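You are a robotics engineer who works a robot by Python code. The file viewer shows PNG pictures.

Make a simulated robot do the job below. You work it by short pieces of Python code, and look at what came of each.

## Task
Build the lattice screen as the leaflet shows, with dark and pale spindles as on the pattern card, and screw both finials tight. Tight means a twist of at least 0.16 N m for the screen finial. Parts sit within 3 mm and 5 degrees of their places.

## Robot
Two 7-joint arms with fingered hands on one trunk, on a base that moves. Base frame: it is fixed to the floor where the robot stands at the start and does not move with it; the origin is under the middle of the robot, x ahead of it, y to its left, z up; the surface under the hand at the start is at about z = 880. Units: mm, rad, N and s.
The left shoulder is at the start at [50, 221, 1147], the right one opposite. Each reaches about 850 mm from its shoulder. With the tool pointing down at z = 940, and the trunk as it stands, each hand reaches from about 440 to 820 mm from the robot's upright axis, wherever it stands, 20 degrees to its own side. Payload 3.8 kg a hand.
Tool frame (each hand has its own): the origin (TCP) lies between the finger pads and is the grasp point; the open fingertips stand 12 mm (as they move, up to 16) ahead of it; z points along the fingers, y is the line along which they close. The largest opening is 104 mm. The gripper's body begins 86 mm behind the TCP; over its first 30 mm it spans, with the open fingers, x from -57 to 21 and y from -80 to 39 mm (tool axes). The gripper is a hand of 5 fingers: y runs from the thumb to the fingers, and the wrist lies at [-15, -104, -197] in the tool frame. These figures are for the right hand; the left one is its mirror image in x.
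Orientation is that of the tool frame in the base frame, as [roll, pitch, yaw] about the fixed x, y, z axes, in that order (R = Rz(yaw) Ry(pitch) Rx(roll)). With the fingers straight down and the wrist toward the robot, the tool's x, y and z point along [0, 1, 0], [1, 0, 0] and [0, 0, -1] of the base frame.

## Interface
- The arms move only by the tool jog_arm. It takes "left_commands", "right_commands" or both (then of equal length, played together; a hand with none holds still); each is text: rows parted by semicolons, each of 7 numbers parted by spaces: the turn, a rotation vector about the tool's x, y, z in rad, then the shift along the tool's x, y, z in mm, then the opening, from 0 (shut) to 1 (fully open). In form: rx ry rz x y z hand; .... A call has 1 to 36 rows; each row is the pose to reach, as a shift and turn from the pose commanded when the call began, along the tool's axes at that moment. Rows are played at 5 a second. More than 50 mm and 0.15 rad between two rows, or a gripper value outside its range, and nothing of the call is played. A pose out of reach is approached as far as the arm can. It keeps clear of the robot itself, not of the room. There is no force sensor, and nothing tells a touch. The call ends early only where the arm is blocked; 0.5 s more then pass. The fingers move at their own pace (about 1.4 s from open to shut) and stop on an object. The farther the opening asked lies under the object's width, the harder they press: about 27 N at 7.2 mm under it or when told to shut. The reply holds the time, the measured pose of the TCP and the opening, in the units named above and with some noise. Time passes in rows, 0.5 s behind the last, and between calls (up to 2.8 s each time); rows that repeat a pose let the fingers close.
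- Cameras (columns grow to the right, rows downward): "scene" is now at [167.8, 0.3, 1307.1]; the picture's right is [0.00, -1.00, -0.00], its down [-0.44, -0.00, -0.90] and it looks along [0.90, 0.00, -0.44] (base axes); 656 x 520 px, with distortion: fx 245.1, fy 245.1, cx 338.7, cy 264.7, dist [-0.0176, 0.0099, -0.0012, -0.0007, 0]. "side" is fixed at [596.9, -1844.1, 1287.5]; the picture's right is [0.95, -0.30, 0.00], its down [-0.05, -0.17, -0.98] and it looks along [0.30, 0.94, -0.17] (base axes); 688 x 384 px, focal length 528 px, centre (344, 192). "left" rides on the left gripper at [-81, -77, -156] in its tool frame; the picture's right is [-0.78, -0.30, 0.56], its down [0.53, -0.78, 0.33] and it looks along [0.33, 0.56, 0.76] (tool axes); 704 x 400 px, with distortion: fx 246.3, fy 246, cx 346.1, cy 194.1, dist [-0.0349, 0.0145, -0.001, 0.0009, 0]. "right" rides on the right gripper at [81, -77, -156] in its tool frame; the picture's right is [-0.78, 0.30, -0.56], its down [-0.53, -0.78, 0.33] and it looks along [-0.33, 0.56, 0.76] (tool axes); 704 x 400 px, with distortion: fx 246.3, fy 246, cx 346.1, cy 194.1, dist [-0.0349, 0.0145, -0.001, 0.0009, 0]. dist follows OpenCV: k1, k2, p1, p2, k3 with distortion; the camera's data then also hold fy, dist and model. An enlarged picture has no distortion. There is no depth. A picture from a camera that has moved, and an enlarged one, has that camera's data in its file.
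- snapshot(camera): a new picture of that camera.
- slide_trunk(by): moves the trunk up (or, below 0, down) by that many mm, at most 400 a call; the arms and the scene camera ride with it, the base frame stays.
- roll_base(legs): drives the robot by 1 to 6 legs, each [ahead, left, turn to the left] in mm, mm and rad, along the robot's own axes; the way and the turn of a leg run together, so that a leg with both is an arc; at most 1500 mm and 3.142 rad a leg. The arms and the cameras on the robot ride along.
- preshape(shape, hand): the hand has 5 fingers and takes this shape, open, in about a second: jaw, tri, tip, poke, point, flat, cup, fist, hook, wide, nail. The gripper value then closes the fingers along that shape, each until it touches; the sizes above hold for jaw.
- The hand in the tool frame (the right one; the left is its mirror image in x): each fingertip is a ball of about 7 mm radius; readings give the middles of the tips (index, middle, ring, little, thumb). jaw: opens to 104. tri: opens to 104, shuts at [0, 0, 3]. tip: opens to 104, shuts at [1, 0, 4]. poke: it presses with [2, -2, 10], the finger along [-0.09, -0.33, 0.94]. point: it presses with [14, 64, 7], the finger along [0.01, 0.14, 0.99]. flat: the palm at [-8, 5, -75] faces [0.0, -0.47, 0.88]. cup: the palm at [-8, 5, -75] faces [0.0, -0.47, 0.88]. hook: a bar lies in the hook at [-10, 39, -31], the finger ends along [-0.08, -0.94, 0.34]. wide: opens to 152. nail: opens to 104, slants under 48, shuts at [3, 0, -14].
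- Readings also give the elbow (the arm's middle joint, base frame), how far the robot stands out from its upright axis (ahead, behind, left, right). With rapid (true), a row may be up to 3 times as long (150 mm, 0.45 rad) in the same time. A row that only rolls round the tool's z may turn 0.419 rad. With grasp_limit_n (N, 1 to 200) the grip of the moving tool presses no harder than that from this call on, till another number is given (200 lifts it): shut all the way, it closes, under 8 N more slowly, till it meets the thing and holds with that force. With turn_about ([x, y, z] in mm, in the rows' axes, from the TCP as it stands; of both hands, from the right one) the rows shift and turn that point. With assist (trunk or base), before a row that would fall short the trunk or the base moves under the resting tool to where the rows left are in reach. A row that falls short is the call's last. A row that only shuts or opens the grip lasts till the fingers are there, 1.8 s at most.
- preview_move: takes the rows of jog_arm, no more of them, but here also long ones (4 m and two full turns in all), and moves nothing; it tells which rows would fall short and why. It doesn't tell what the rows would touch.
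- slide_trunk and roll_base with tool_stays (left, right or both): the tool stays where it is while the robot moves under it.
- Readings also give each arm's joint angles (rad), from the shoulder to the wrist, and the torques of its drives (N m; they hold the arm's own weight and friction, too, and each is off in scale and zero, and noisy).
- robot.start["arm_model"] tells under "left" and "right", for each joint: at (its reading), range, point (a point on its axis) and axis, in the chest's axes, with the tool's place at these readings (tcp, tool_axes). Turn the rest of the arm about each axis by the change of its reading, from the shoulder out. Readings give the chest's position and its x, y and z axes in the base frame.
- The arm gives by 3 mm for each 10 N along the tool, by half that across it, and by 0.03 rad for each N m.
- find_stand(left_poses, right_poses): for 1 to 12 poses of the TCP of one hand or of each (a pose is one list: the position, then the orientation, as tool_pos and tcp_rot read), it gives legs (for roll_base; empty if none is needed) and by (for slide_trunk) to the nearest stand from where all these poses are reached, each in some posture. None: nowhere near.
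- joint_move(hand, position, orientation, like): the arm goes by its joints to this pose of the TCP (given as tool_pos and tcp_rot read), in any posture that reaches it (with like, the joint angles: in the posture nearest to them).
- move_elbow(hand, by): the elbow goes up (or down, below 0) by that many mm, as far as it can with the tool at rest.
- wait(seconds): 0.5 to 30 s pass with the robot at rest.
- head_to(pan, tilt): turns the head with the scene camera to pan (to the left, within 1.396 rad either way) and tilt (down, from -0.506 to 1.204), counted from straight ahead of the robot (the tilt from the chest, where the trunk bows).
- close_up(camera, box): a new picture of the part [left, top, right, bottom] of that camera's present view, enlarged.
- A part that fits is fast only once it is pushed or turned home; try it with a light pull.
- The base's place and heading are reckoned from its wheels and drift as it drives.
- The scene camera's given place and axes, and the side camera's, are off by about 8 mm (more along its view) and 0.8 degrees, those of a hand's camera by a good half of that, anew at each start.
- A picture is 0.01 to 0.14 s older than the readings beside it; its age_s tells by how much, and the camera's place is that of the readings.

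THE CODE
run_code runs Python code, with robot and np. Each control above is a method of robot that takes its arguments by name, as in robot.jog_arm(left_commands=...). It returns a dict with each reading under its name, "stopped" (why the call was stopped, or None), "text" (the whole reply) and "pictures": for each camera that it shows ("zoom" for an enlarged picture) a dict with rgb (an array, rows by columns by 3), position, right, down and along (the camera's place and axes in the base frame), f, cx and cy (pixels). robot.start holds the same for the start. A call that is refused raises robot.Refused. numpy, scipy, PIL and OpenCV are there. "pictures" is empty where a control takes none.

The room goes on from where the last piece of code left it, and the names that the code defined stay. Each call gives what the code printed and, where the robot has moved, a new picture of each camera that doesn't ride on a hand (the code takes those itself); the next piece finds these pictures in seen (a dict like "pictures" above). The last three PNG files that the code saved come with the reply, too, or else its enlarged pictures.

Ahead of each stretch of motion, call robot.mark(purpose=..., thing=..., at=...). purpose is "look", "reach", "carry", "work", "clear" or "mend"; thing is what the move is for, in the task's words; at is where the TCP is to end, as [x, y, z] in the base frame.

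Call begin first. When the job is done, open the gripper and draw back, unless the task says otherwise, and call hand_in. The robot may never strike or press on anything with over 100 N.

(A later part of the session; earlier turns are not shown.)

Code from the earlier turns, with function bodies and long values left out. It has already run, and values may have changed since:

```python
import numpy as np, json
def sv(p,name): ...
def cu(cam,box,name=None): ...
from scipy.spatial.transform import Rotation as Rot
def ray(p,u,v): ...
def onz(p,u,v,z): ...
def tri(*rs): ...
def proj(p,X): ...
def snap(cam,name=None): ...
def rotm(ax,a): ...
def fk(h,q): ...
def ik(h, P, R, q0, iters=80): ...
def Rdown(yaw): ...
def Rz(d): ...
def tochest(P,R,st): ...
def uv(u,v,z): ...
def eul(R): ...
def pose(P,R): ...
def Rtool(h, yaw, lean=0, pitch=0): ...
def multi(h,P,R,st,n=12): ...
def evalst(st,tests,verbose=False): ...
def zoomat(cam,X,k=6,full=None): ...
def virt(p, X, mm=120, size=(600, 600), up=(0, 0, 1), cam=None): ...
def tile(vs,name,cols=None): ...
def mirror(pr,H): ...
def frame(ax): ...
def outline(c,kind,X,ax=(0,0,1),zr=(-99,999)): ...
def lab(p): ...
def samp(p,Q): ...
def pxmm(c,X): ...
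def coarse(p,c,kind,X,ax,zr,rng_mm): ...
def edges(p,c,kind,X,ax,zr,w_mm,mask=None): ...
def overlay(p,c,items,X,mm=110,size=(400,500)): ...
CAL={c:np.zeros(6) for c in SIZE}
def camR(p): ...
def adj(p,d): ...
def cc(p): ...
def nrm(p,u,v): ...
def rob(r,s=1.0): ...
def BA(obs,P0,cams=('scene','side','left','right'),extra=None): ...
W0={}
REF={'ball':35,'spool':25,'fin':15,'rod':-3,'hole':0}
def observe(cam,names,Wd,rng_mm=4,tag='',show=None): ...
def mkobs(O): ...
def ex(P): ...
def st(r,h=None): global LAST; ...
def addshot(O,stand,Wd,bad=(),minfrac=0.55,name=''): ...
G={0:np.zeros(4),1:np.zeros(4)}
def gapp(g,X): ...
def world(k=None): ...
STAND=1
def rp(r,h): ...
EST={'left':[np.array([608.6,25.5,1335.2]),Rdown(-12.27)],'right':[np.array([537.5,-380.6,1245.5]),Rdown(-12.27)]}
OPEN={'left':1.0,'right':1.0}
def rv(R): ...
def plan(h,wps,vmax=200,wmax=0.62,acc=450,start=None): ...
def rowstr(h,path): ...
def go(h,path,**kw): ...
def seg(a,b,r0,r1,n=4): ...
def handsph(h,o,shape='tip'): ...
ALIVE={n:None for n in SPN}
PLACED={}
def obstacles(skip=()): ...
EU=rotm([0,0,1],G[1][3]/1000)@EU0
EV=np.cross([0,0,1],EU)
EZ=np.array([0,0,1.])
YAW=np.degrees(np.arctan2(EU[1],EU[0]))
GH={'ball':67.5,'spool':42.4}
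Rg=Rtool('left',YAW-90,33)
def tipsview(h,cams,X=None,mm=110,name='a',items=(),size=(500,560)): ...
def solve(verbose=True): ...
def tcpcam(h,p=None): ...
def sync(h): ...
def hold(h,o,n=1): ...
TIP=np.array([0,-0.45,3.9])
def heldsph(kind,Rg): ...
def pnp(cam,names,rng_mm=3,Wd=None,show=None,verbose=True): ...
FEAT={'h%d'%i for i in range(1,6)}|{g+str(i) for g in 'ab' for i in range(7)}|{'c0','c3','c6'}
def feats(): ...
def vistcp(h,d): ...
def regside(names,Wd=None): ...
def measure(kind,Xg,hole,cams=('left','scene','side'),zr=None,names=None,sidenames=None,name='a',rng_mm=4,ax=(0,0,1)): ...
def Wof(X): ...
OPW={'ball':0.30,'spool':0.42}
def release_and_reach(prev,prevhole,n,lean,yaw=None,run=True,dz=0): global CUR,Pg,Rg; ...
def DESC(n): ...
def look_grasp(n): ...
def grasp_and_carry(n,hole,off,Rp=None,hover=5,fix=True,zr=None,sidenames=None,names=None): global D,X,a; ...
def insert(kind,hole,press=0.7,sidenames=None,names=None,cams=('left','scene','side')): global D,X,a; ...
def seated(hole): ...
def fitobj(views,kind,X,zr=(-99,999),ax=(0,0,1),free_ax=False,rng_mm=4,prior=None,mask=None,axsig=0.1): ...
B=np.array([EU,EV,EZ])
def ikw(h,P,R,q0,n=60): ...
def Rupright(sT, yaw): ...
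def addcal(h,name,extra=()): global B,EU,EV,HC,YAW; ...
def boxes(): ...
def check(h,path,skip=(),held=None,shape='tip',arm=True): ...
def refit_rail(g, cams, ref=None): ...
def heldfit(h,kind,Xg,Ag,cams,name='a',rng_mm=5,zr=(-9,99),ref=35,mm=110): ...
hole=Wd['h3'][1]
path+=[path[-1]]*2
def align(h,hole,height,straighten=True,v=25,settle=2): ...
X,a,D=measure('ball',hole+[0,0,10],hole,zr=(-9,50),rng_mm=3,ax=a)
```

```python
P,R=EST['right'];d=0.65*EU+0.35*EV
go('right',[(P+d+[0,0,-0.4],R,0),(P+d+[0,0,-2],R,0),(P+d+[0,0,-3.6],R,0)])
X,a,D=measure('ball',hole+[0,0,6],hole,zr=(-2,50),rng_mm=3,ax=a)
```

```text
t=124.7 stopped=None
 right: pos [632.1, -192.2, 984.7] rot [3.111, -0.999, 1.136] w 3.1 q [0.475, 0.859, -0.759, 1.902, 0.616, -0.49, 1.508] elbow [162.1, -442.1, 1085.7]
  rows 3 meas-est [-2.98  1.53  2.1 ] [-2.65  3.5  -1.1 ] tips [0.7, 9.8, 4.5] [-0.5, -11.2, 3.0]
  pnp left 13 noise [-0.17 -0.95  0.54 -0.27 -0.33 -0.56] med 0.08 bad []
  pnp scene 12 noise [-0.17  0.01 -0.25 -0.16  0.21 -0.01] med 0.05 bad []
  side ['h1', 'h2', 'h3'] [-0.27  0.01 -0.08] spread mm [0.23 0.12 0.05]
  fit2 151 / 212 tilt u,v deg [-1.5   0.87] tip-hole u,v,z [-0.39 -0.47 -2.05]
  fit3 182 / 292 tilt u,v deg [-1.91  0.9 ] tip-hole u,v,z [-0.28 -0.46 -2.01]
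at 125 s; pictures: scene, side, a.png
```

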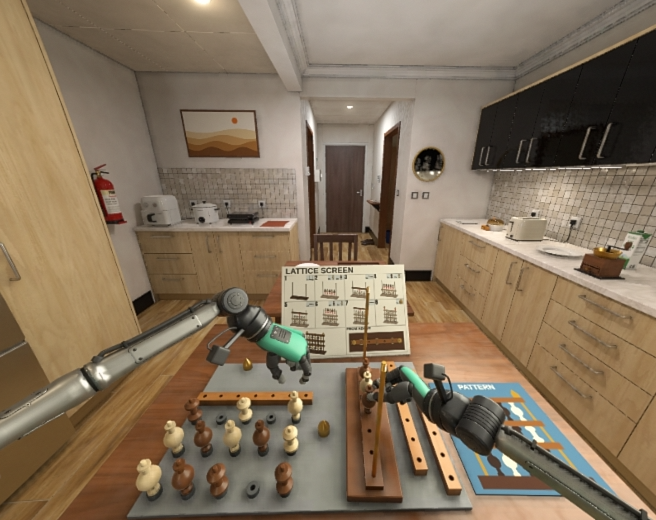

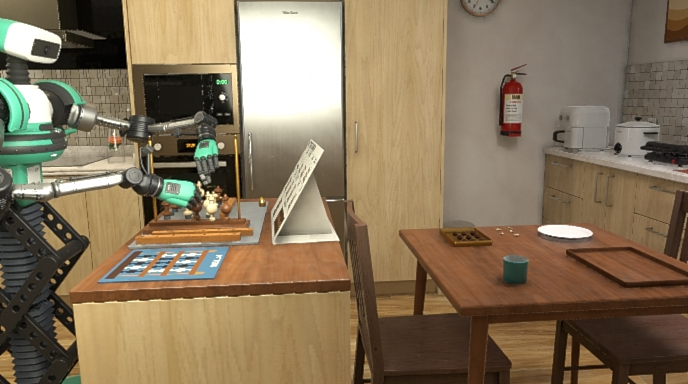

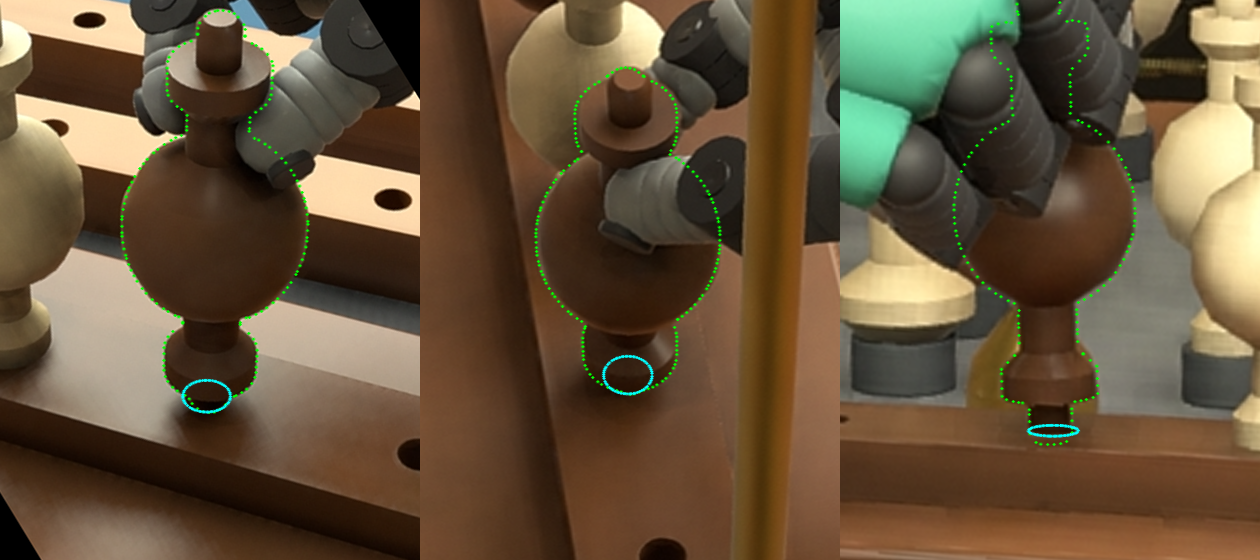

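```python
P,R=EST['right']
go('right',plan('right',[dict(P=P+1.2*EU-0.4*EV+[0,0,-7.4],v=20)]))
X,a,D=measure('ball',hole,hole,zr=(1,50),rng_mm=3,ax=a)
if seated(hole):
    PLACED['A4']=Wof(hole);FEAT.discard('h3');P,R=EST['right'];Wd=world()
    eb=Wd['b6'][1]-Wd['b0'][1];yb=np.degrees(np.arctan2(eb[1],eb[0]))+90;Pb=Wd['b3'][1]+[0,0,190]-EV*25
    OPEN['right']=0.2
    path=plan('right',[dict(P=P-EV*45-EU*8+[0,0,8],v=90,r=15),dict(P=P-EV*120+[0,0,55],r=50),dict(P=Pb,R=Rtool('right',yb,0))])
    if check('right',path)>-1:
        robot.mark(purpose='clear',thing='dark spindle',at=[float(x) for x in Pb])
        go('right',[(P,R,0.2)]+path)
```

```text
t=125.8 stopped=None
 right: pos [634.0, -192.5, 977.2] rot [3.107, -1.002, 1.141] w 3.6 q [0.469, 0.846, -0.766, 1.88, 0.613, -0.471, 1.497] elbow [164.2, -440.6, 1083.2]
  rows 3 meas-est [-2.14  1.92  2.  ] [-0.83  0.28  0.54] tips [0.9, 9.2, 4.8] [1.2, -11.4, 3.4]
  pnp left 14 noise [-0.11 -1.07  0.33 -0.45 -0.4  -0.5 ] med 0.09 bad []
  pnp scene 12 noise [-0.2   0.01 -0.36  0.    0.18 -0.1 ] med 0.05 bad []
  side ['h1', 'h2'] [-0.22 -0.02 -0.07] spread mm [0.08 0.06 0.02]
  fit2 109 / 165 tilt u,v deg [-0.17  0.78] tip-hole u,v,z [ 0.06 -0.39 -8.49]
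  fit3 127 / 240 tilt u,v deg [-0.53  1.03] tip-hole u,v,z [ 0.17 -0.51 -8.23]
  seated True
  clear [('A4', (-1.2, 0, 10)), ('C2', (7.1, 0, 0))] joint margin 0.41 ikerr 0.0 rows 22
at 126 s; pictures: scene, side, a.png
```

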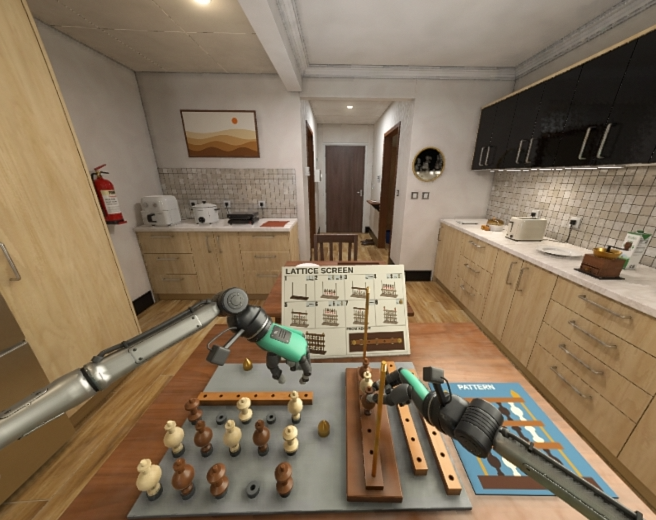

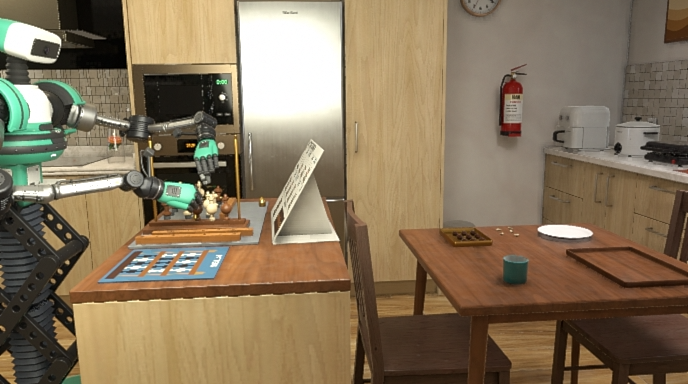

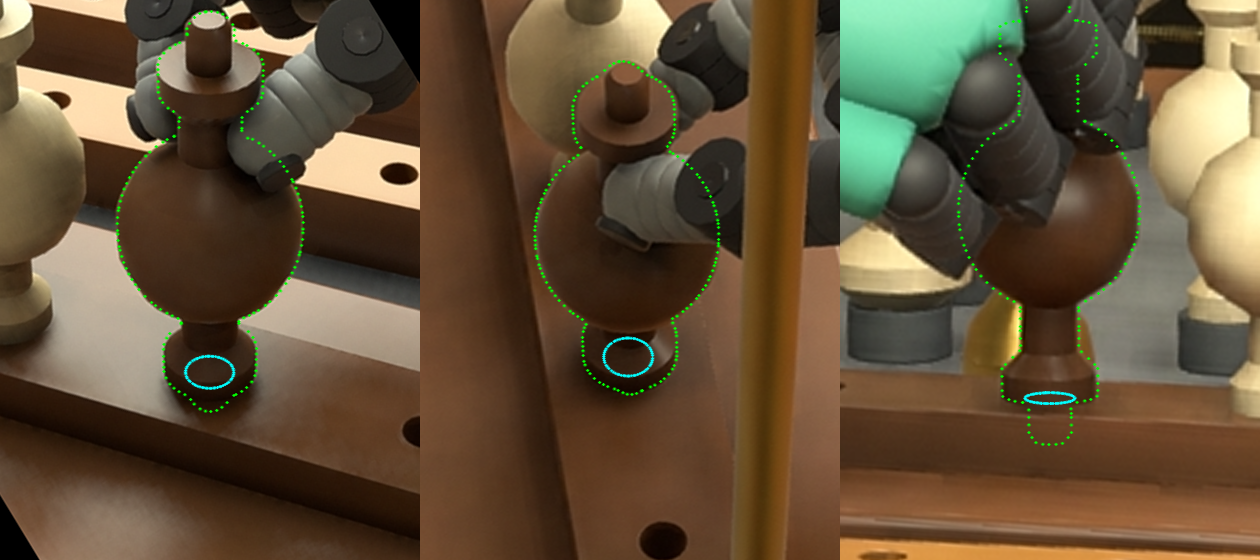

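```python
OPEN['right']=0.24
path=plan('right',[dict(P=P-EV*45-EU*9+[0,0,8],v=90,r=15),dict(P=P-EV*120+[0,0,55],r=50),dict(P=Pb,R=Rtool('right',yb,0))])
check('right',path)
robot.mark(purpose='clear',thing='dark spindle',at=[float(x) for x in Pb])
go('right',[(P,R,0.24)]+path)
def rowcheck(names,name='a',cams=('scene','side','left')):
    D={c:(CAL['side'] if c=='side' else pnp(c,feats()+(list(ALIVE) if c!='right' else []))[0]) for c in cams};ims=[]
    for n in names:
        kind=W0[n][0];X0=gapp(G[STAND],PLACED[n]);vw=[]
        for c in cams:
            z=zoomat(c,X0+[0,0,REF[kind]],k=6);vw.append((z,adj(z,D[c])))
        X,a,inf=fitobj(vw,kind,X0,zr=(3,99),free_ax=True,rng_mm=0,axsig=0.05);top=X+a*(79 if kind=='ball' else 59)
        print(n,inf['inl'],inf['n'],'foot',B@(X-X0),'top u,v',(B@(top-X0))[:2])
    Xc=np.mean([gapp(G[STAND],PLACED[n]) for n in names],0)+[0,0,30];z=zoomat('side',Xc);tile([virt(z,Xc,120,(1300,520),cam=cc(z))],name)
rowcheck(['C4','C2','A4'])
```

```text
clear [('A4', (0.0, 0, 10)), ('C2', (5.8, 0, 0))] joint margin 0.41 ikerr 0.0 rows 22
t=131.9 stopped=None
 right: pos [596.6, -348.1, 1102.5] rot [-3.14, -0.001, 2.924] w 22.6 q [1.286, 0.801, -0.913, 1.239, 1.819, -1.641, -1.141] elbow [274.6, -454.3, 1207.8]
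  rows 23 meas-est [-2.   2.2  2.9] [-1.34  1.32  4.55] tips [-0.2, 18.9, 4.8] [0.0, -20.8, 3.0]
  pnp scene 31 noise [ 0.02  0.21 -0.51  0.37  0.03 -0.07] med 0.06 bad []
  pnp left 21 noise [-0.07 -1.19  0.4  -0.61 -0.48 -0.43] med 0.09 bad []
C4 172 299 foot [-0.02 -0.63  0.63] top u,v [-0.38 -0.01]
C2 255 412 foot [-0.11 -0.1   0.17] top u,v [-0.17 -0.03]
A4 263 429 foot [ 0.01 -0.12  0.32] top u,v [-0.21  0.08]
at 132 s; pictures: scene, side, a.png
```

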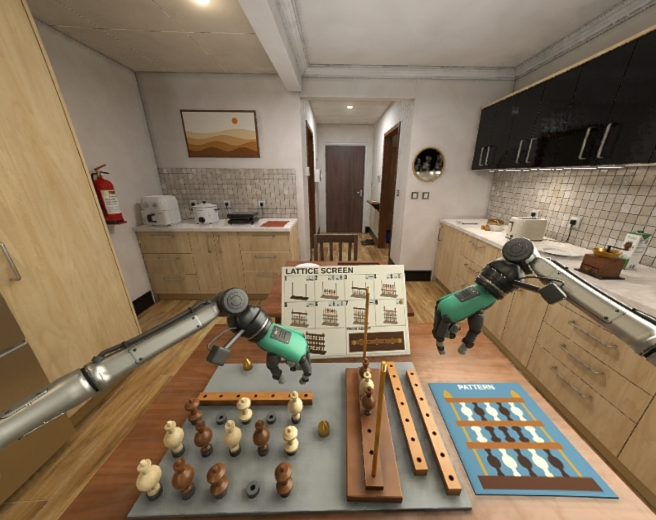

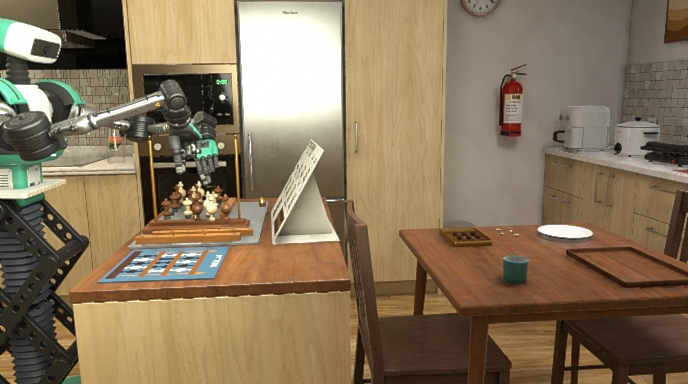

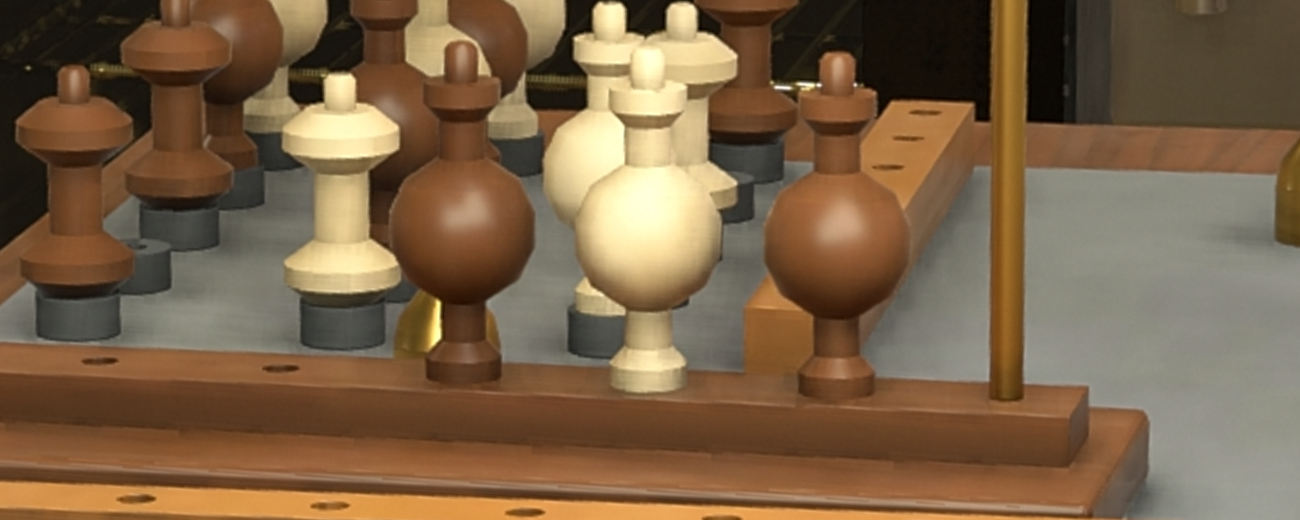

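```python
GH['ball']=67.0;GRIP=6
def grasp_and_carry(n,hole,off,Rp=None,hover=5,zr=None,sidenames=None,names=None,cams=('left','scene','side')):
    global X,a,D
    Wd=world();kind=W0[n][0];EST['left'][0]=EST['left'][0]+off;G_=Wd[n][1]+[0,0,GH[kind]]-Rg@TIP;e=G_-EST['left'][0]
    need=np.linalg.norm(e[:2])>1.5 or abs(e[2])>1.6
    Pn=G_ if need else EST['left'][0].copy()
    pre=([(Pn,Rg,OPEN['left'])] if need else [])+[(Pn,Rg,0.0)];Rp=Rg if Rp is None else Rp
    Ph=hole+[0,0,GH[kind]+9+hover]-Rp@TIP+[0,0,Pn[2]-G_[2]]
    ALIVE.pop(n,None);o=OPEN['left'];OPEN['left']=0
    import io,contextlib
    for lift in (45,70,85,100,110):
        zt=max(Pn[2]+lift,Ph[2]+14);z1=min(zt,Pn[2]+lift)
        wps=[dict(P=Pn+[0,0,17],v=55,r=4),dict(P=np.r_[Pn[:2],z1],r=22 if lift>50 else 12),dict(P=np.r_[(Ph+EV*100)[:2],zt],R=Rp,r=40),dict(P=Ph+[0,0,13]+EV*3,r=12,v=140),dict(P=Ph,v=45)]
        path=plan('left',wps,start=(Pn,Rg));buf=io.StringIO()
        with contextlib.redirect_stdout(buf): c=check('left',path,held=heldsph(kind,Rg))
        if c>9: break
    print(buf.getvalue(),end='')
    if c<=6: OPEN['left']=o;ALIVE[n]=None;EST['left'][0]=EST['left'][0]-off;print('NOT RUN');return False
    robot.mark(purpose='carry',thing=DESC(n),at=[float(x) for x in Ph-[0,0,9+hover]])
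    r=go('left',pre+path+[path[-1]],grasp_limit_n=GRIP)
    X,a,D=measure(kind,hole+[0,0,9+hover],hole,zr=zr,sidenames=sidenames,names=names,cams=cams)
    print('  vis-est',vistcp('left',D['left'])[0]-EST['left'][0]);return True
def enter(kind,hole,h='left',depth=2.6,**kw):
    global X,a,D
    tip=X-9*a;d=hole-tip;P,R=EST[h];dxy=np.r_[d[:2],0];z0=d[2]+min(2.2,max(-d[2]-0.3,1.5))
    rows=[P+dxy+[0,0,z0]]*(2 if np.linalg.norm(dxy)>1.2 else 1)+[P+dxy+[0,0,d[2]-0.3],P+dxy+[0,0,d[2]-depth]]
    go(h,[(p_,R,0.0) for p_ in rows])
    X,a,D=measure(kind,hole+[0,0,9-depth],hole,zr=(-2,60) if kind=='ball' else (-2,41),rng_mm=3,ax=a,name='b',**kw)
    d=X-9*a-hole;ok=d[2]<-1.2 and np.hypot(*d[:2])<1.1;print('  entered',ok);return ok
def seat(kind,hole,h='left',press=0.6,**kw):
    global X,a,D
    d=hole-(X-9*a);P,R=EST[h];top=-np.r_[a[:2],0]*(GH[kind]+9)+np.r_[d[:2],0];top=top*min(1,2.5/max(np.linalg.norm(top),1e-6))*0.8
    go(h,plan(h,[dict(P=P+top+[0,0,d[2]-8.6-press],v=25)]))
    X,a,D=measure(kind,hole,hole,zr=(1,60) if kind=='ball' else (1,41),rng_mm=3,name='c',**kw)
    return seated(hole)
Wd=world();Rg=EST['left'][1].copy();d,_=pnp('left',feats()+['B4','B5','C5']);EST['left'][0]=vistcp('left',d)[0]
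Pg=Wd['C5'][1]+[0,0,GH['ball']]-Rg@TIP
robot.mark(purpose='reach',thing='pale spindle',at=[float(x) for x in Pg])
go('left',plan('left',[dict(P=Pg,v=90)]));off=look_grasp('C5')
hole=Wd['h2'][1]
grasp_and_carry('C5',hole,off)
```

```text
pnp left 18 noise [-0.1  -1.18  0.35 -0.64 -0.4  -0.44] med 0.09 bad []
t=133.2 stopped=None
 left: pos [678.5, -25.3, 971.2] rot [3.141, -0.142, -0.249] w 30.2 q [1.147, 0.627, -1.138, 1.363, 1.665, -1.171, -1.098] elbow [454.7, 308.8, 1158.7]
  rows 4 meas-est [ 2.01 -1.38 -0.03] [-1.16 -2.15  1.88] tips [0.5, 21.6, 3.9] [-0.3, -22.7, 2.9]
  pnp left 10 noise [ 0.02 -0.63  0.78 -1.11 -0.    0.82] med 0.08 bad []
  grasp: vis-est [ 0.39 -2.4  -0.12] tips mid - grip point u,v,z [ 1.   -2.13  0.39]
  clear [('A4', (10.7, 9, 66)), ('fA', (12.3, 4, 68)), ('B5', (33.5, 3, 67))] joint margin 0.74 ikerr 0.0 rows 10
t=136.6 stopped=None
 left: pos [592.5, -176.7, 1006.2] rot [3.141, -0.141, -0.249] w 14.2 q [1.243, 0.353, -1.251, 1.463, 1.473, -1.101, -0.672] elbow [476.4, 227.7, 1172.0]
  rows 13 meas-est [ 0.07 -0.18  1.77] [-0.91 -1.19  1.88] tips [0.0, 13.9, 4.4] [-0.7, -14.1, 2.7]
  pnp left 7 noise [-0.5  -0.83 -0.56  0.78  0.28 -0.22] med 0.09 bad []
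  pnp scene 17 noise [ 0.32 -0.1  -0.22 -0.32  0.06  0.19] med 0.07 bad []
  side ['h1', 'h2'] [-0.22 -0.01 -0.07] spread mm [0.08 0.04 0.02]
  fit2 164 / 227 tilt u,v deg [ 0.13 -1.33] tip-hole u,v,z [-0.11  0.86  8.35]
  fit3 234 / 356 tilt u,v deg [ 0.04 -1.37] tip-hole u,v,z [0.06 0.82 8.12]
  vis-est [ 0.65 -0.44  2.79]
at 137 s; pictures: scene, side, a.png
```

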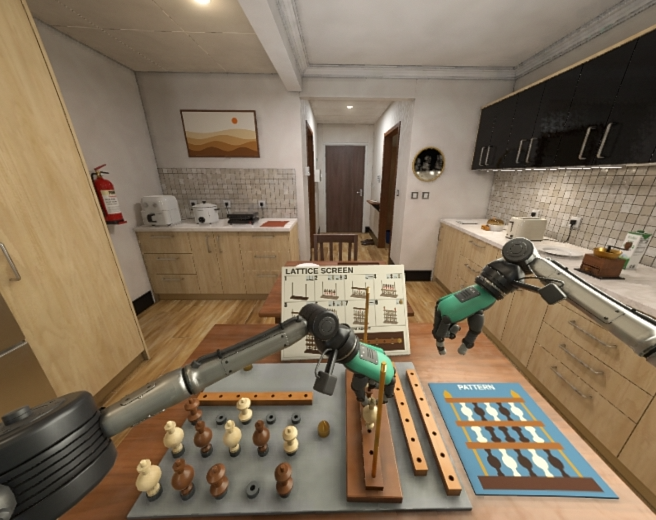

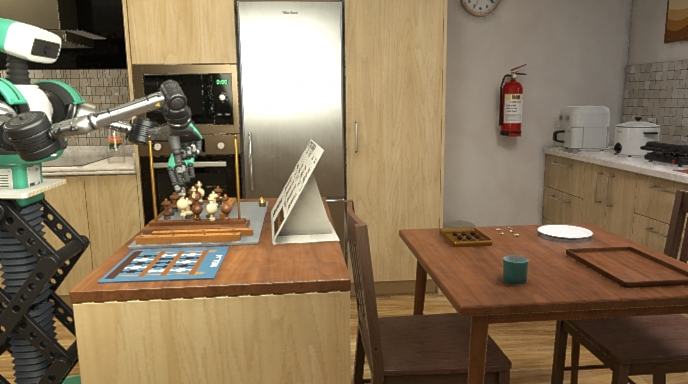

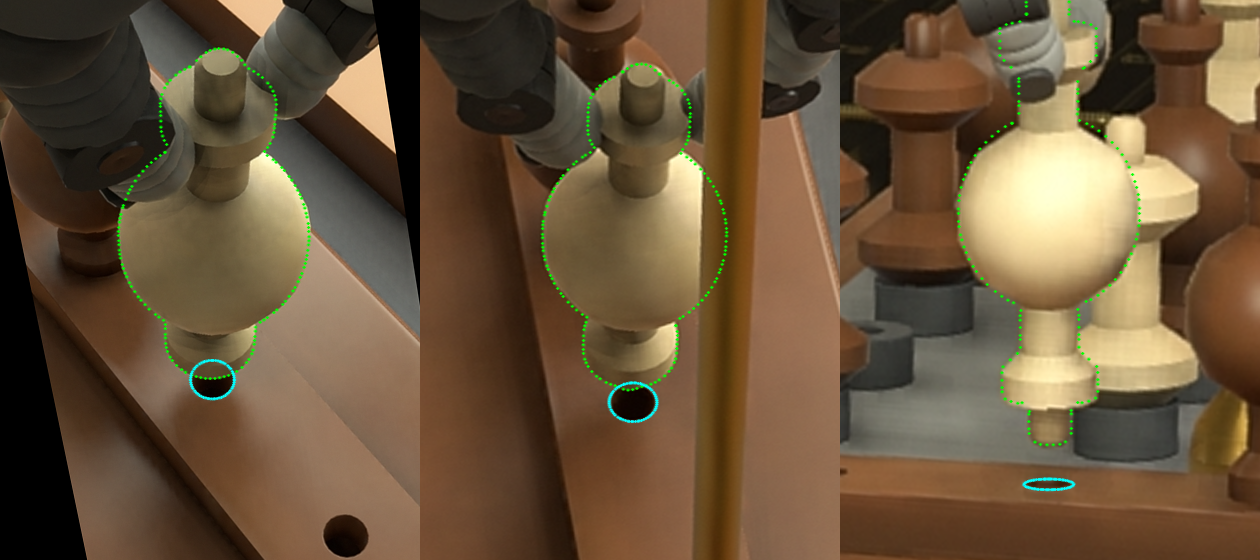

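```python
if enter('ball',hole): seat('ball',hole)
```

```text
t=137.6 stopped=None
 left: pos [593.3, -177.2, 993.6] rot [3.141, -0.142, -0.249] w 14.2 q [1.223, 0.353, -1.258, 1.456, 1.461, -1.084, -0.682] elbow [470.6, 227.5, 1163.9]
  rows 3 meas-est [ 1.13  0.1  -0.11] [-1.16 -2.15  1.88] tips [0.0, 13.9, 4.4] [-0.7, -14.1, 2.7]
  pnp left 7 noise [-0.8  -0.7  -0.35 -0.24 -1.02 -1.58] med 0.07 bad []
  pnp scene 16 noise [-0.12 -0.02 -0.37 -0.01  0.11 -0.03] med 0.07 bad []
  side ['h1'] [-0.16 -0.03 -0.05] spread mm [0. 0. 0.]
  fit2 161 / 232 tilt u,v deg [ 0.04 -1.38] tip-hole u,v,z [ 0.09  0.17 -4.76]
  fit3 208 / 324 tilt u,v deg [-0.14 -1.3 ] tip-hole u,v,z [ 0.06  0.18 -4.66]
  entered True
t=138.5 stopped=None
 left: pos [593.7, -176.0, 990.8] rot [3.141, -0.142, -0.249] w 14.2 q [1.216, 0.356, -1.26, 1.459, 1.459, -1.079, -0.686] elbow [474.9, 232.4, 1159.6]
  rows 2 meas-est [1.11 0.13 1.63] [-1.16 -2.15  1.88] tips [0.0, 13.9, 4.4] [-0.7, -14.1, 2.7]
  pnp left 7 noise [-0.44 -0.84  0.16  1.   -0.36 -0.49] med 0.04 bad []
  pnp scene 16 noise [-0.08  0.12 -0.35  0.   -0.04 -0.18] med 0.06 bad []
  side ['h1'] [-0.17 -0.03 -0.05] spread mm [0. 0. 0.]
  fit2 102 / 158 tilt u,v deg [-0.87 -0.41] tip-hole u,v,z [-0.08  0.29 -8.18]
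  fit3 175 / 272 tilt u,v deg [-0.45 -0.56] tip-hole u,v,z [-0.39  0.39 -8.23]
  seated True
at 138 s; pictures: scene, side, b.png, c.png
```

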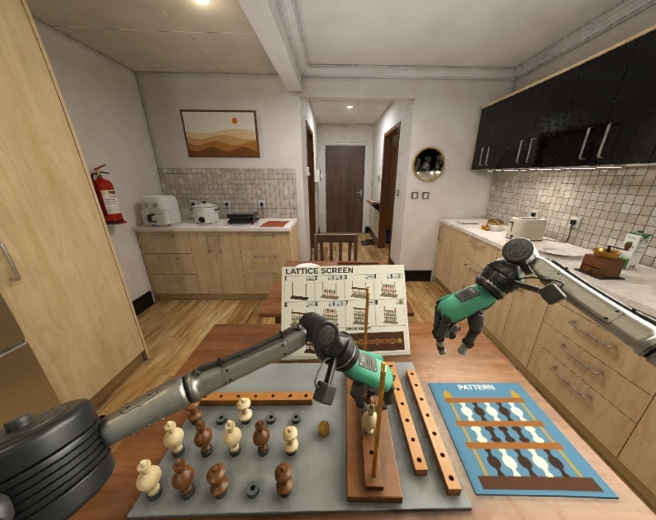

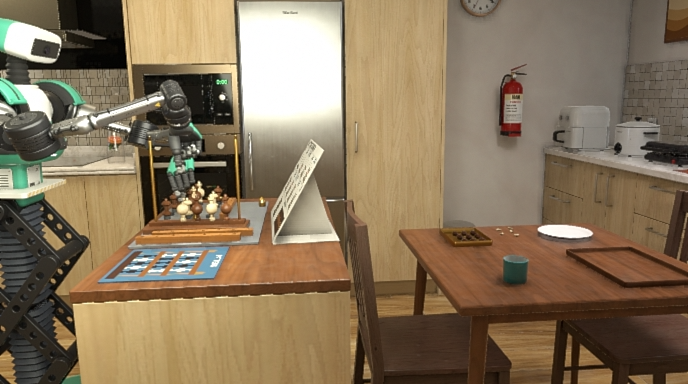

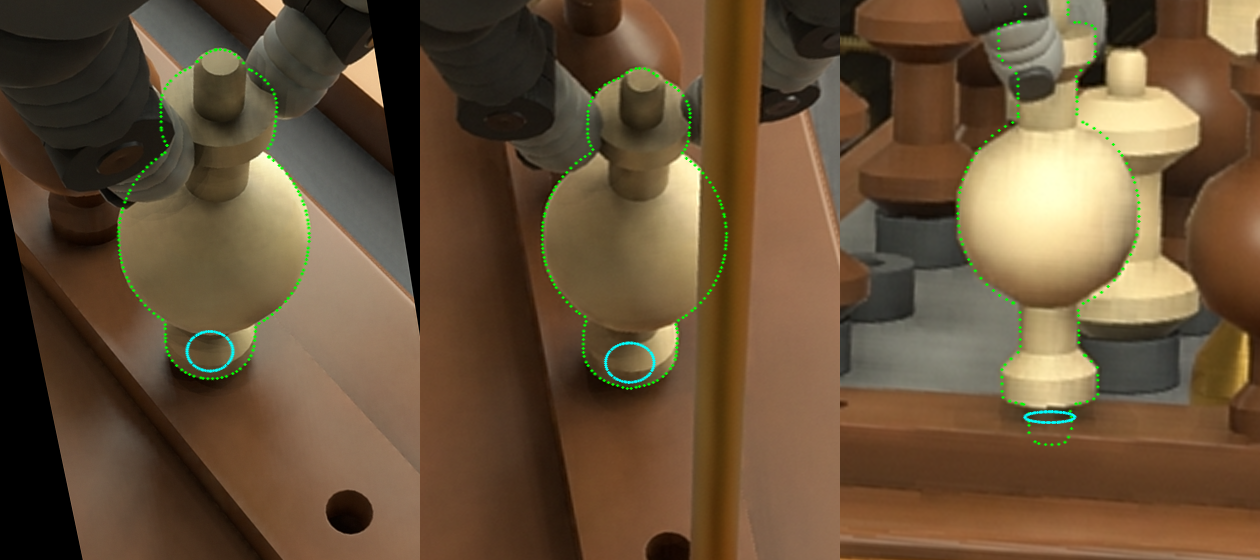

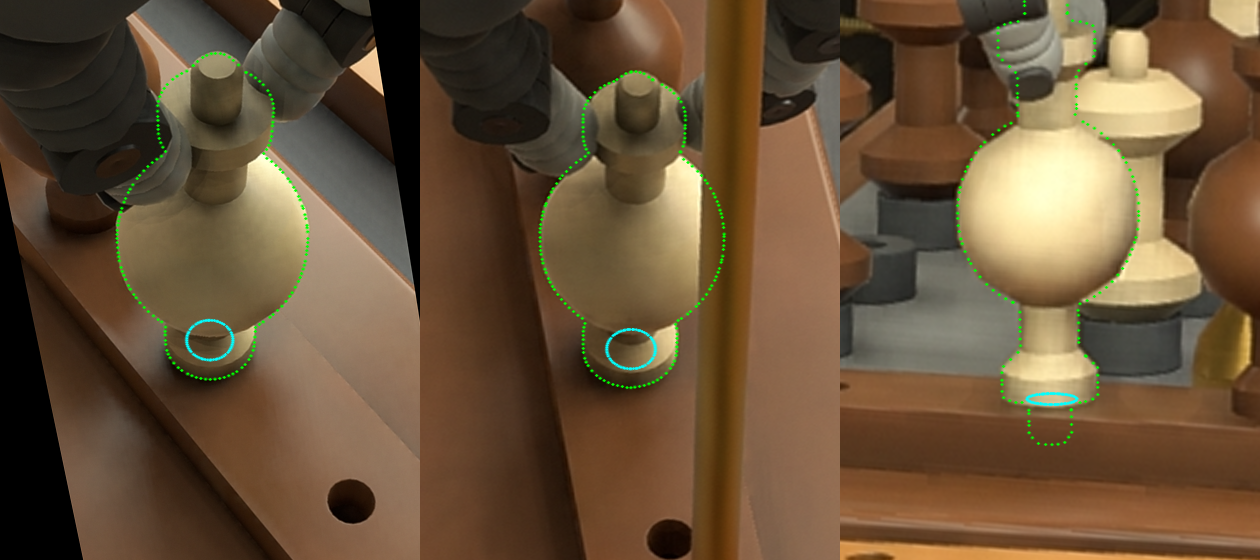

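```python
def release_and_reach(prev,prevhole,n,lean,yaw=None,dz=0):
    global Rg,Pg,CUR
    Wd=world();kind=W0[n][0];EST['left'][0]=0.5*(EST['left'][0]+vistcp('left',D['left'])[0]);P=EST['left'][0].copy();R=EST['left'][1].copy()
    Rn=Rtool('left',YAW-90 if yaw is None else yaw,lean);Pn=Wd[n][1]+[0,0,GH[kind]+dz]-Rn@TIP
    PLACED[prev]=Wof(prevhole);o=OPW[W0[prev][0]];pre=hold('left',o);OPEN['left']=o
    zt=max(P[2]+40,1030)
    wps=[dict(P=P+[0,0,40],v=110,r=10),dict(P=np.r_[(P+EV*115)[:2],zt+6],r=40,o=OPW[kind]),dict(P=np.r_[Pn[:2],1035],R=Rn,r=35),dict(P=Pn,v=85)]
    path=plan('left',wps);c=check('left',path)
    if c>1.5:
        robot.mark(purpose='clear',thing=DESC(prev),at=[float(x) for x in P]);go('left',pre)
        robot.mark(purpose='reach',thing=DESC(n),at=[float(x) for x in Pn]);go('left',path);Rg,Pg,CUR=Rn,Pn,n
        return look_grasp(n)
    OPEN['left']=0;print('NOT RUN')
FEAT.discard('h2')
off=release_and_reach('C5',hole,'A2',0)
hole=world()['h1'][1]
if off is not None: grasp_and_carry('A2',hole,off,sidenames=['h1','a0','a1','a2','a3'])
```

```text
clear [('A2', (5.2, 15, 10)), ('C5', (5.7, 0, 0)), ('A1', (18.1, 15, 11)), ('A3', (21.2, 15, 0)), ('A4', (24.8, 0, 36))] joint margin 0.66 ikerr 0.0 rows 16
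t=140.2 stopped=None
 left: pos [593.8, -176.1, 990.5] rot [3.141, -0.142, -0.249] w 30.5 q [1.216, 0.356, -1.26, 1.457, 1.457, -1.079, -0.686] elbow [471.7, 229.9, 1164.4]
  rows 1 meas-est [ 1.41 -0.05  0.27] [-1.16 -2.15  1.88] tips [0.1, 23.4, 4.0] [0.4, -24.7, 2.5]
t=143.8 stopped=None
 left: pos [576.6, 177.6, 972.2] rot [3.14, -0.003, -0.251] w 30.5 q [0.887, 1.279, -1.004, 1.792, 1.972, -1.241, -1.276] elbow [342.4, 459.0, 1205.1]
  rows 16 meas-est [-0.69 -0.81  0.98] [-2.29 -2.51 -0.76] tips [0.1, 23.4, 4.0] [0.4, -24.7, 2.5]
  pnp left 7 noise [-0.24 -0.79  0.56 -0.84 -0.46 -1.6 ] med 0.07 bad []
  grasp: vis-est [-1.8  -0.86  0.7 ] tips mid - grip point u,v,z [-1.27 -1.09  1.34]
  clear [('C5', (10.7, 15, 66)), ('rn', (12.0, 13, 9)), ('A3', (18.6, 5, 68)), ('A1', (23.9, 0, 66)), ('B2', (29.0, 0, 36))] joint margin 0.6 ikerr 0.0 rows 16
t=148.5 stopped=None
 left: pos [550.8, -164.9, 1006.2] rot [3.14, -0.003, -0.251] w 10.7 q [1.229, 0.387, -1.255, 1.545, 1.548, -1.159, -0.581] elbow [476.2, 238.8, 1163.3]
  rows 19 meas-est [0.51 0.83 1.72] [-2.29 -2.51 -0.76] tips [-0.4, 12.4, 3.1] [0.2, -15.8, 3.5]
  pnp left 6 noise [-1.31 -1.51 -0.32  2.67 -2.13  0.02] med 0.07 bad []
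  pnp scene 16 noise [ 0.1   0.27 -0.39  0.35  0.15  0.  ] med 0.07 bad []
  side ['h1', 'a0', 'a1', 'a2', 'a3'] [-0.27 -0.08 -0.08] spread mm [0.27 0.33 0.07]
  fit2 139 / 235 tilt u,v deg [-1.12  0.8 ] tip-hole u,v,z [1.75 0.6  8.07]
  fit3 179 / 359 tilt u,v deg [-0.77  0.59] tip-hole u,v,z [1.47 0.76 7.94]
  vis-est [0.83 0.26 1.59]
at 149 s; pictures: scene, side, a.png
```

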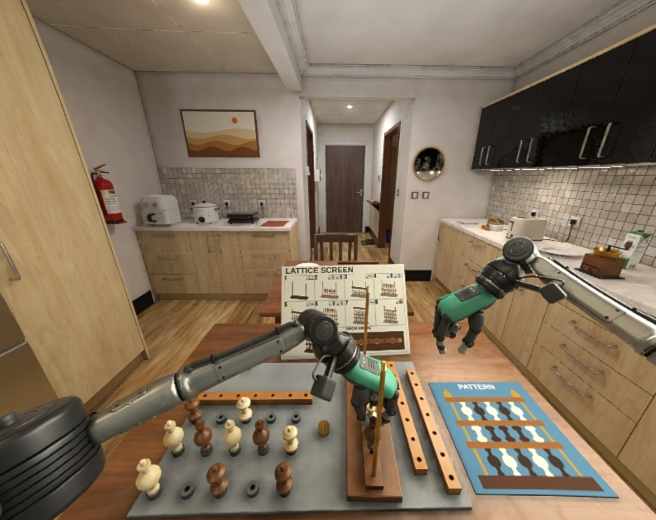

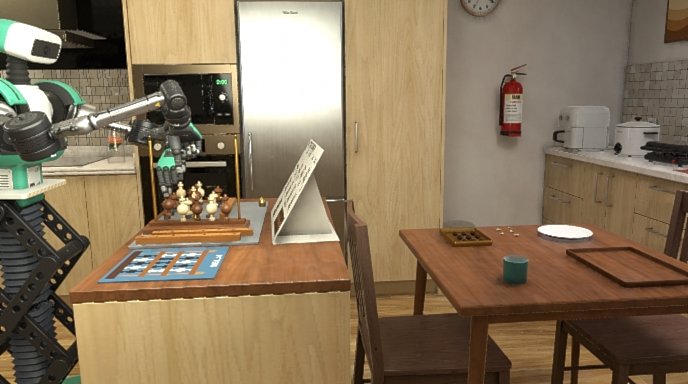

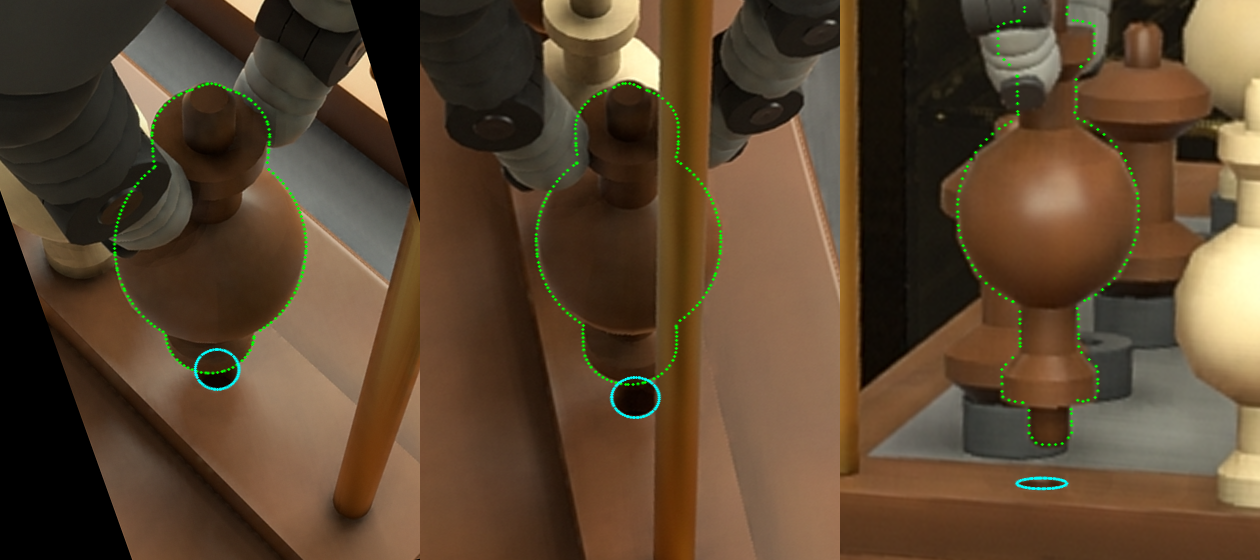

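```python
SN=dict(sidenames=['a0','a1','a2','a3'])
if enter('ball',hole,depth=2.0,**SN): seat('ball',hole,**SN)
```

```text
t=149.7 stopped=None
 left: pos [550.4, -164.9, 994.1] rot [3.14, -0.003, -0.251] w 10.6 q [1.21, 0.393, -1.262, 1.545, 1.538, -1.143, -0.592] elbow [474.6, 239.0, 1159.1]
  rows 4 meas-est [ 1.73  1.2  -0.44] [-2.29 -2.51 -0.76] tips [-0.4, 12.4, 3.1] [0.2, -15.8, 3.5]
  pnp left 5 noise [-0.59 -0.28 -0.65  0.51 -1.11  0.58] med 0.04 bad []
  pnp scene 15 noise [-0.14  0.31 -0.45  0.41  0.09 -0.15] med 0.07 bad []
  side ['a0', 'a1', 'a2', 'a3'] [-0.32 -0.11 -0.09] spread mm [0.26 0.15 0.08]
  fit2 156 / 225 tilt u,v deg [-0.54  1.16] tip-hole u,v,z [-0.05  0.31 -4.16]
  fit3 212 / 335 tilt u,v deg [-0.37  1.21] tip-hole u,v,z [-0.35  0.4  -3.62]
  entered True
t=150.4 stopped=None
 left: pos [550.1, -166.2, 989.4] rot [3.14, -0.003, -0.251] w 10.6 q [1.203, 0.384, -1.265, 1.532, 1.534, -1.136, -0.599] elbow [470.1, 236.3, 1157.8]
  rows 2 meas-est [1.18 1.62 0.44] [-2.29 -2.51 -0.76] tips [-0.4, 12.4, 3.1] [0.2, -15.8, 3.5]
  pnp left 5 noise [-0.63 -0.84  1.2   1.44 -0.81 -0.21] med 0.08 bad []
  pnp scene 16 noise [-0.11  0.35 -0.3   0.32  0.05 -0.12] med 0.07 bad []
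  side ['a0', 'a1', 'a2', 'a3'] [-0.32 -0.12 -0.09] spread mm [0.27 0.15 0.08]
  fit2 126 / 173 tilt u,v deg [1.94 0.36] tip-hole u,v,z [-1.15  0.35 -8.9 ]
  fit3 162 / 268 tilt u,v deg [-0.32  2.5 ] tip-hole u,v,z [ 0.55 -1.27 -8.84]
  seated False
at 150 s; pictures: scene, side, b.png, c.png
```

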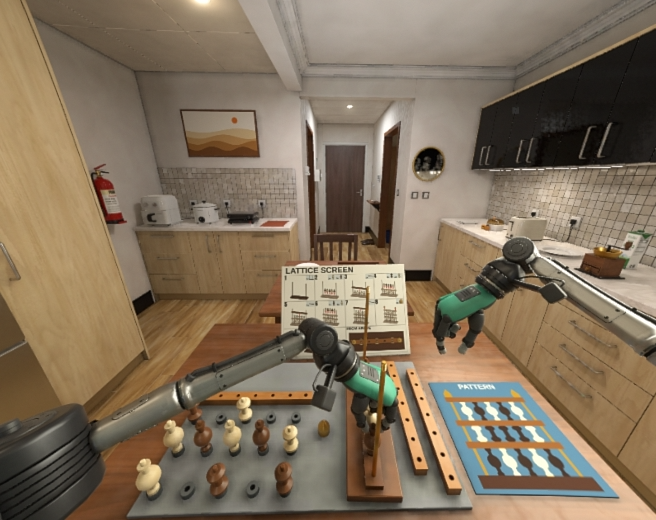

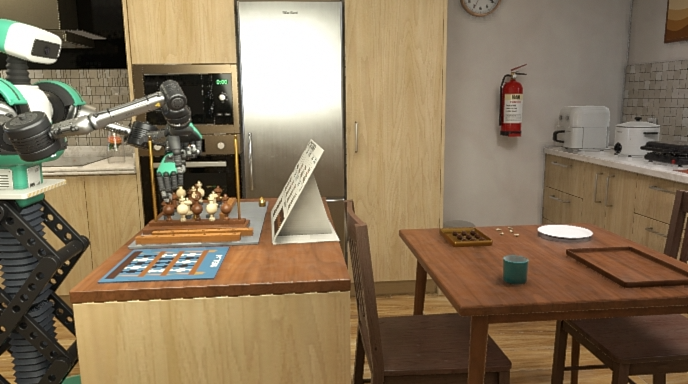

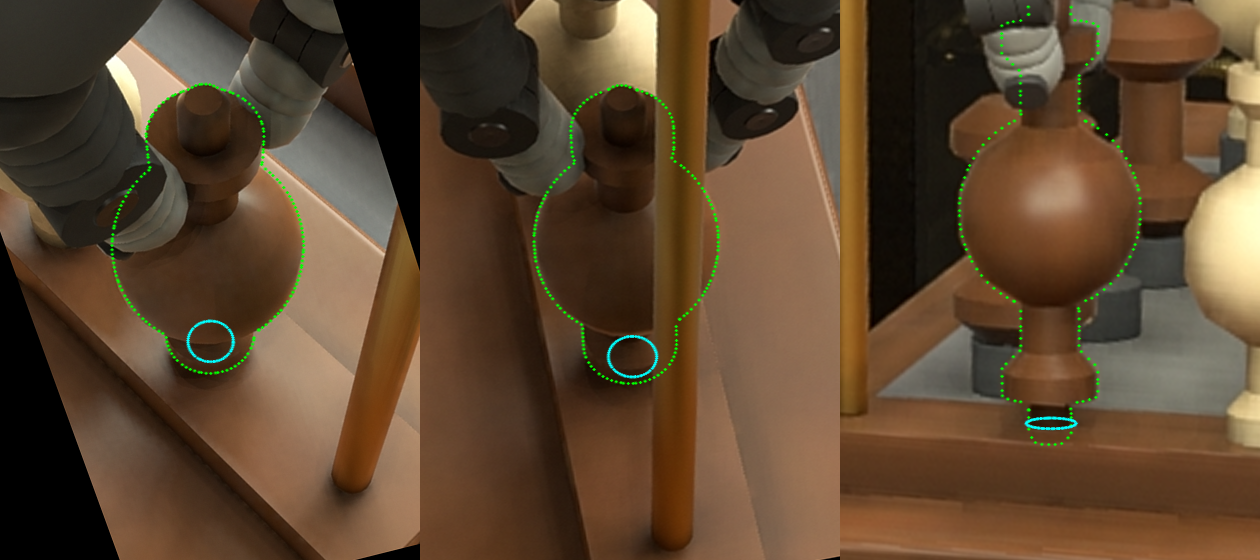

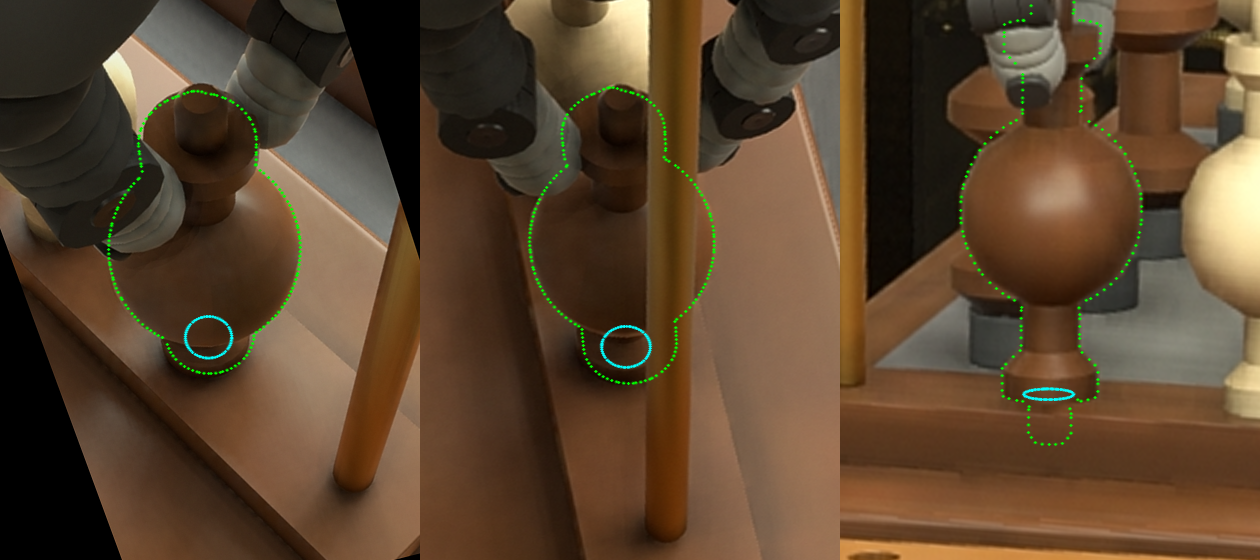

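```python
def release_and_wait(prev,prevhole,Pn,Rn,o2,thing):
    P=EST['left'][0].copy();PLACED[prev]=Wof(prevhole);o=OPW[W0[prev][0]];pre=hold('left',o);OPEN['left']=o
    wps=[dict(P=P+[0,0,40],v=110,r=10),dict(P=P+EV*115+[0,0,48],r=40,o=o2),dict(P=Pn,R=Rn)]
    path=plan('left',wps);c=check('left',path)
    if c>1.5:
        robot.mark(purpose='clear',thing=DESC(prev),at=[float(x) for x in P]);go('left',pre)
        robot.mark(purpose='reach',thing=thing,at=[float(x) for x in Pn]);go('left',path)
    else: OPEN['left']=0;print('NOT RUN')
Wd=world();Rn=Rtool('left',YAW-90,33);Pn=Wd['B5'][1]+[0,0,GH['spool']+75]-Rn@TIP
FEAT.discard('h1')
release_and_wait('A2',hole,Pn,Rn,0.42,'pale spindle')
rowcheck(['C4','C2','A4','C5','A2'],cams=('left','side','right'))
```

```text
clear [('A2', (2.9, 0, 10)), ('rn', (11.6, 2, 9)), ('C5', (17.2, 0, 36))] joint margin 0.42 ikerr 0.0 rows 11
t=151.9 stopped=None
 left: pos [550.1, -166.2, 989.1] rot [3.14, -0.003, -0.251] w 31.7 q [1.203, 0.384, -1.265, 1.532, 1.532, -1.136, -0.599] elbow [470.1, 236.3, 1157.8]
  rows 1 meas-est [1.18 1.62 0.14] [-2.29 -2.51 -0.76] tips [0.5, 22.5, 3.7] [-0.3, -24.2, 2.7]
t=154.5 stopped=None
 left: pos [609.2, -7.9, 1020.6] rot [-3.141, -0.577, -0.249] w 41.8 q [1.016, 1.03, -1.121, 2.091, 1.272, -0.813, -0.82] elbow [395.2, 413.3, 1174.6]
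  rows 11 meas-est [ 2.45  0.9  -0.52] [ 0.22 -1.13  1.56] tips [-0.4, 28.0, 3.3] [-0.3, -30.8, 2.6]
  pnp left 11 noise [-1.04 -1.95  1.09  2.71  2.13 -3.35] med 0.07 bad []
  pnp right 15 noise [-0.02 -0.79  0.17 -1.01 -3.01 -1.42] med 0.05 bad []
C4 94 216 foot [-0.03 -0.08  1.03] top u,v [-0.15 -1.12]
C2 212 338 foot [-0.13 -0.08  0.59] top u,v [-0.35 -0.46]
A4 260 413 foot [ 0.04 -0.35  0.12] top u,v [-0.12 -0.28]
C5 295 415 foot [-0.51  0.55  0.15] top u,v [-0.6   0.47]
A2 284 423 foot [0.32 0.56 0.06] top u,v [0.29 0.37]
at 155 s; pictures: scene, side, a.png
```

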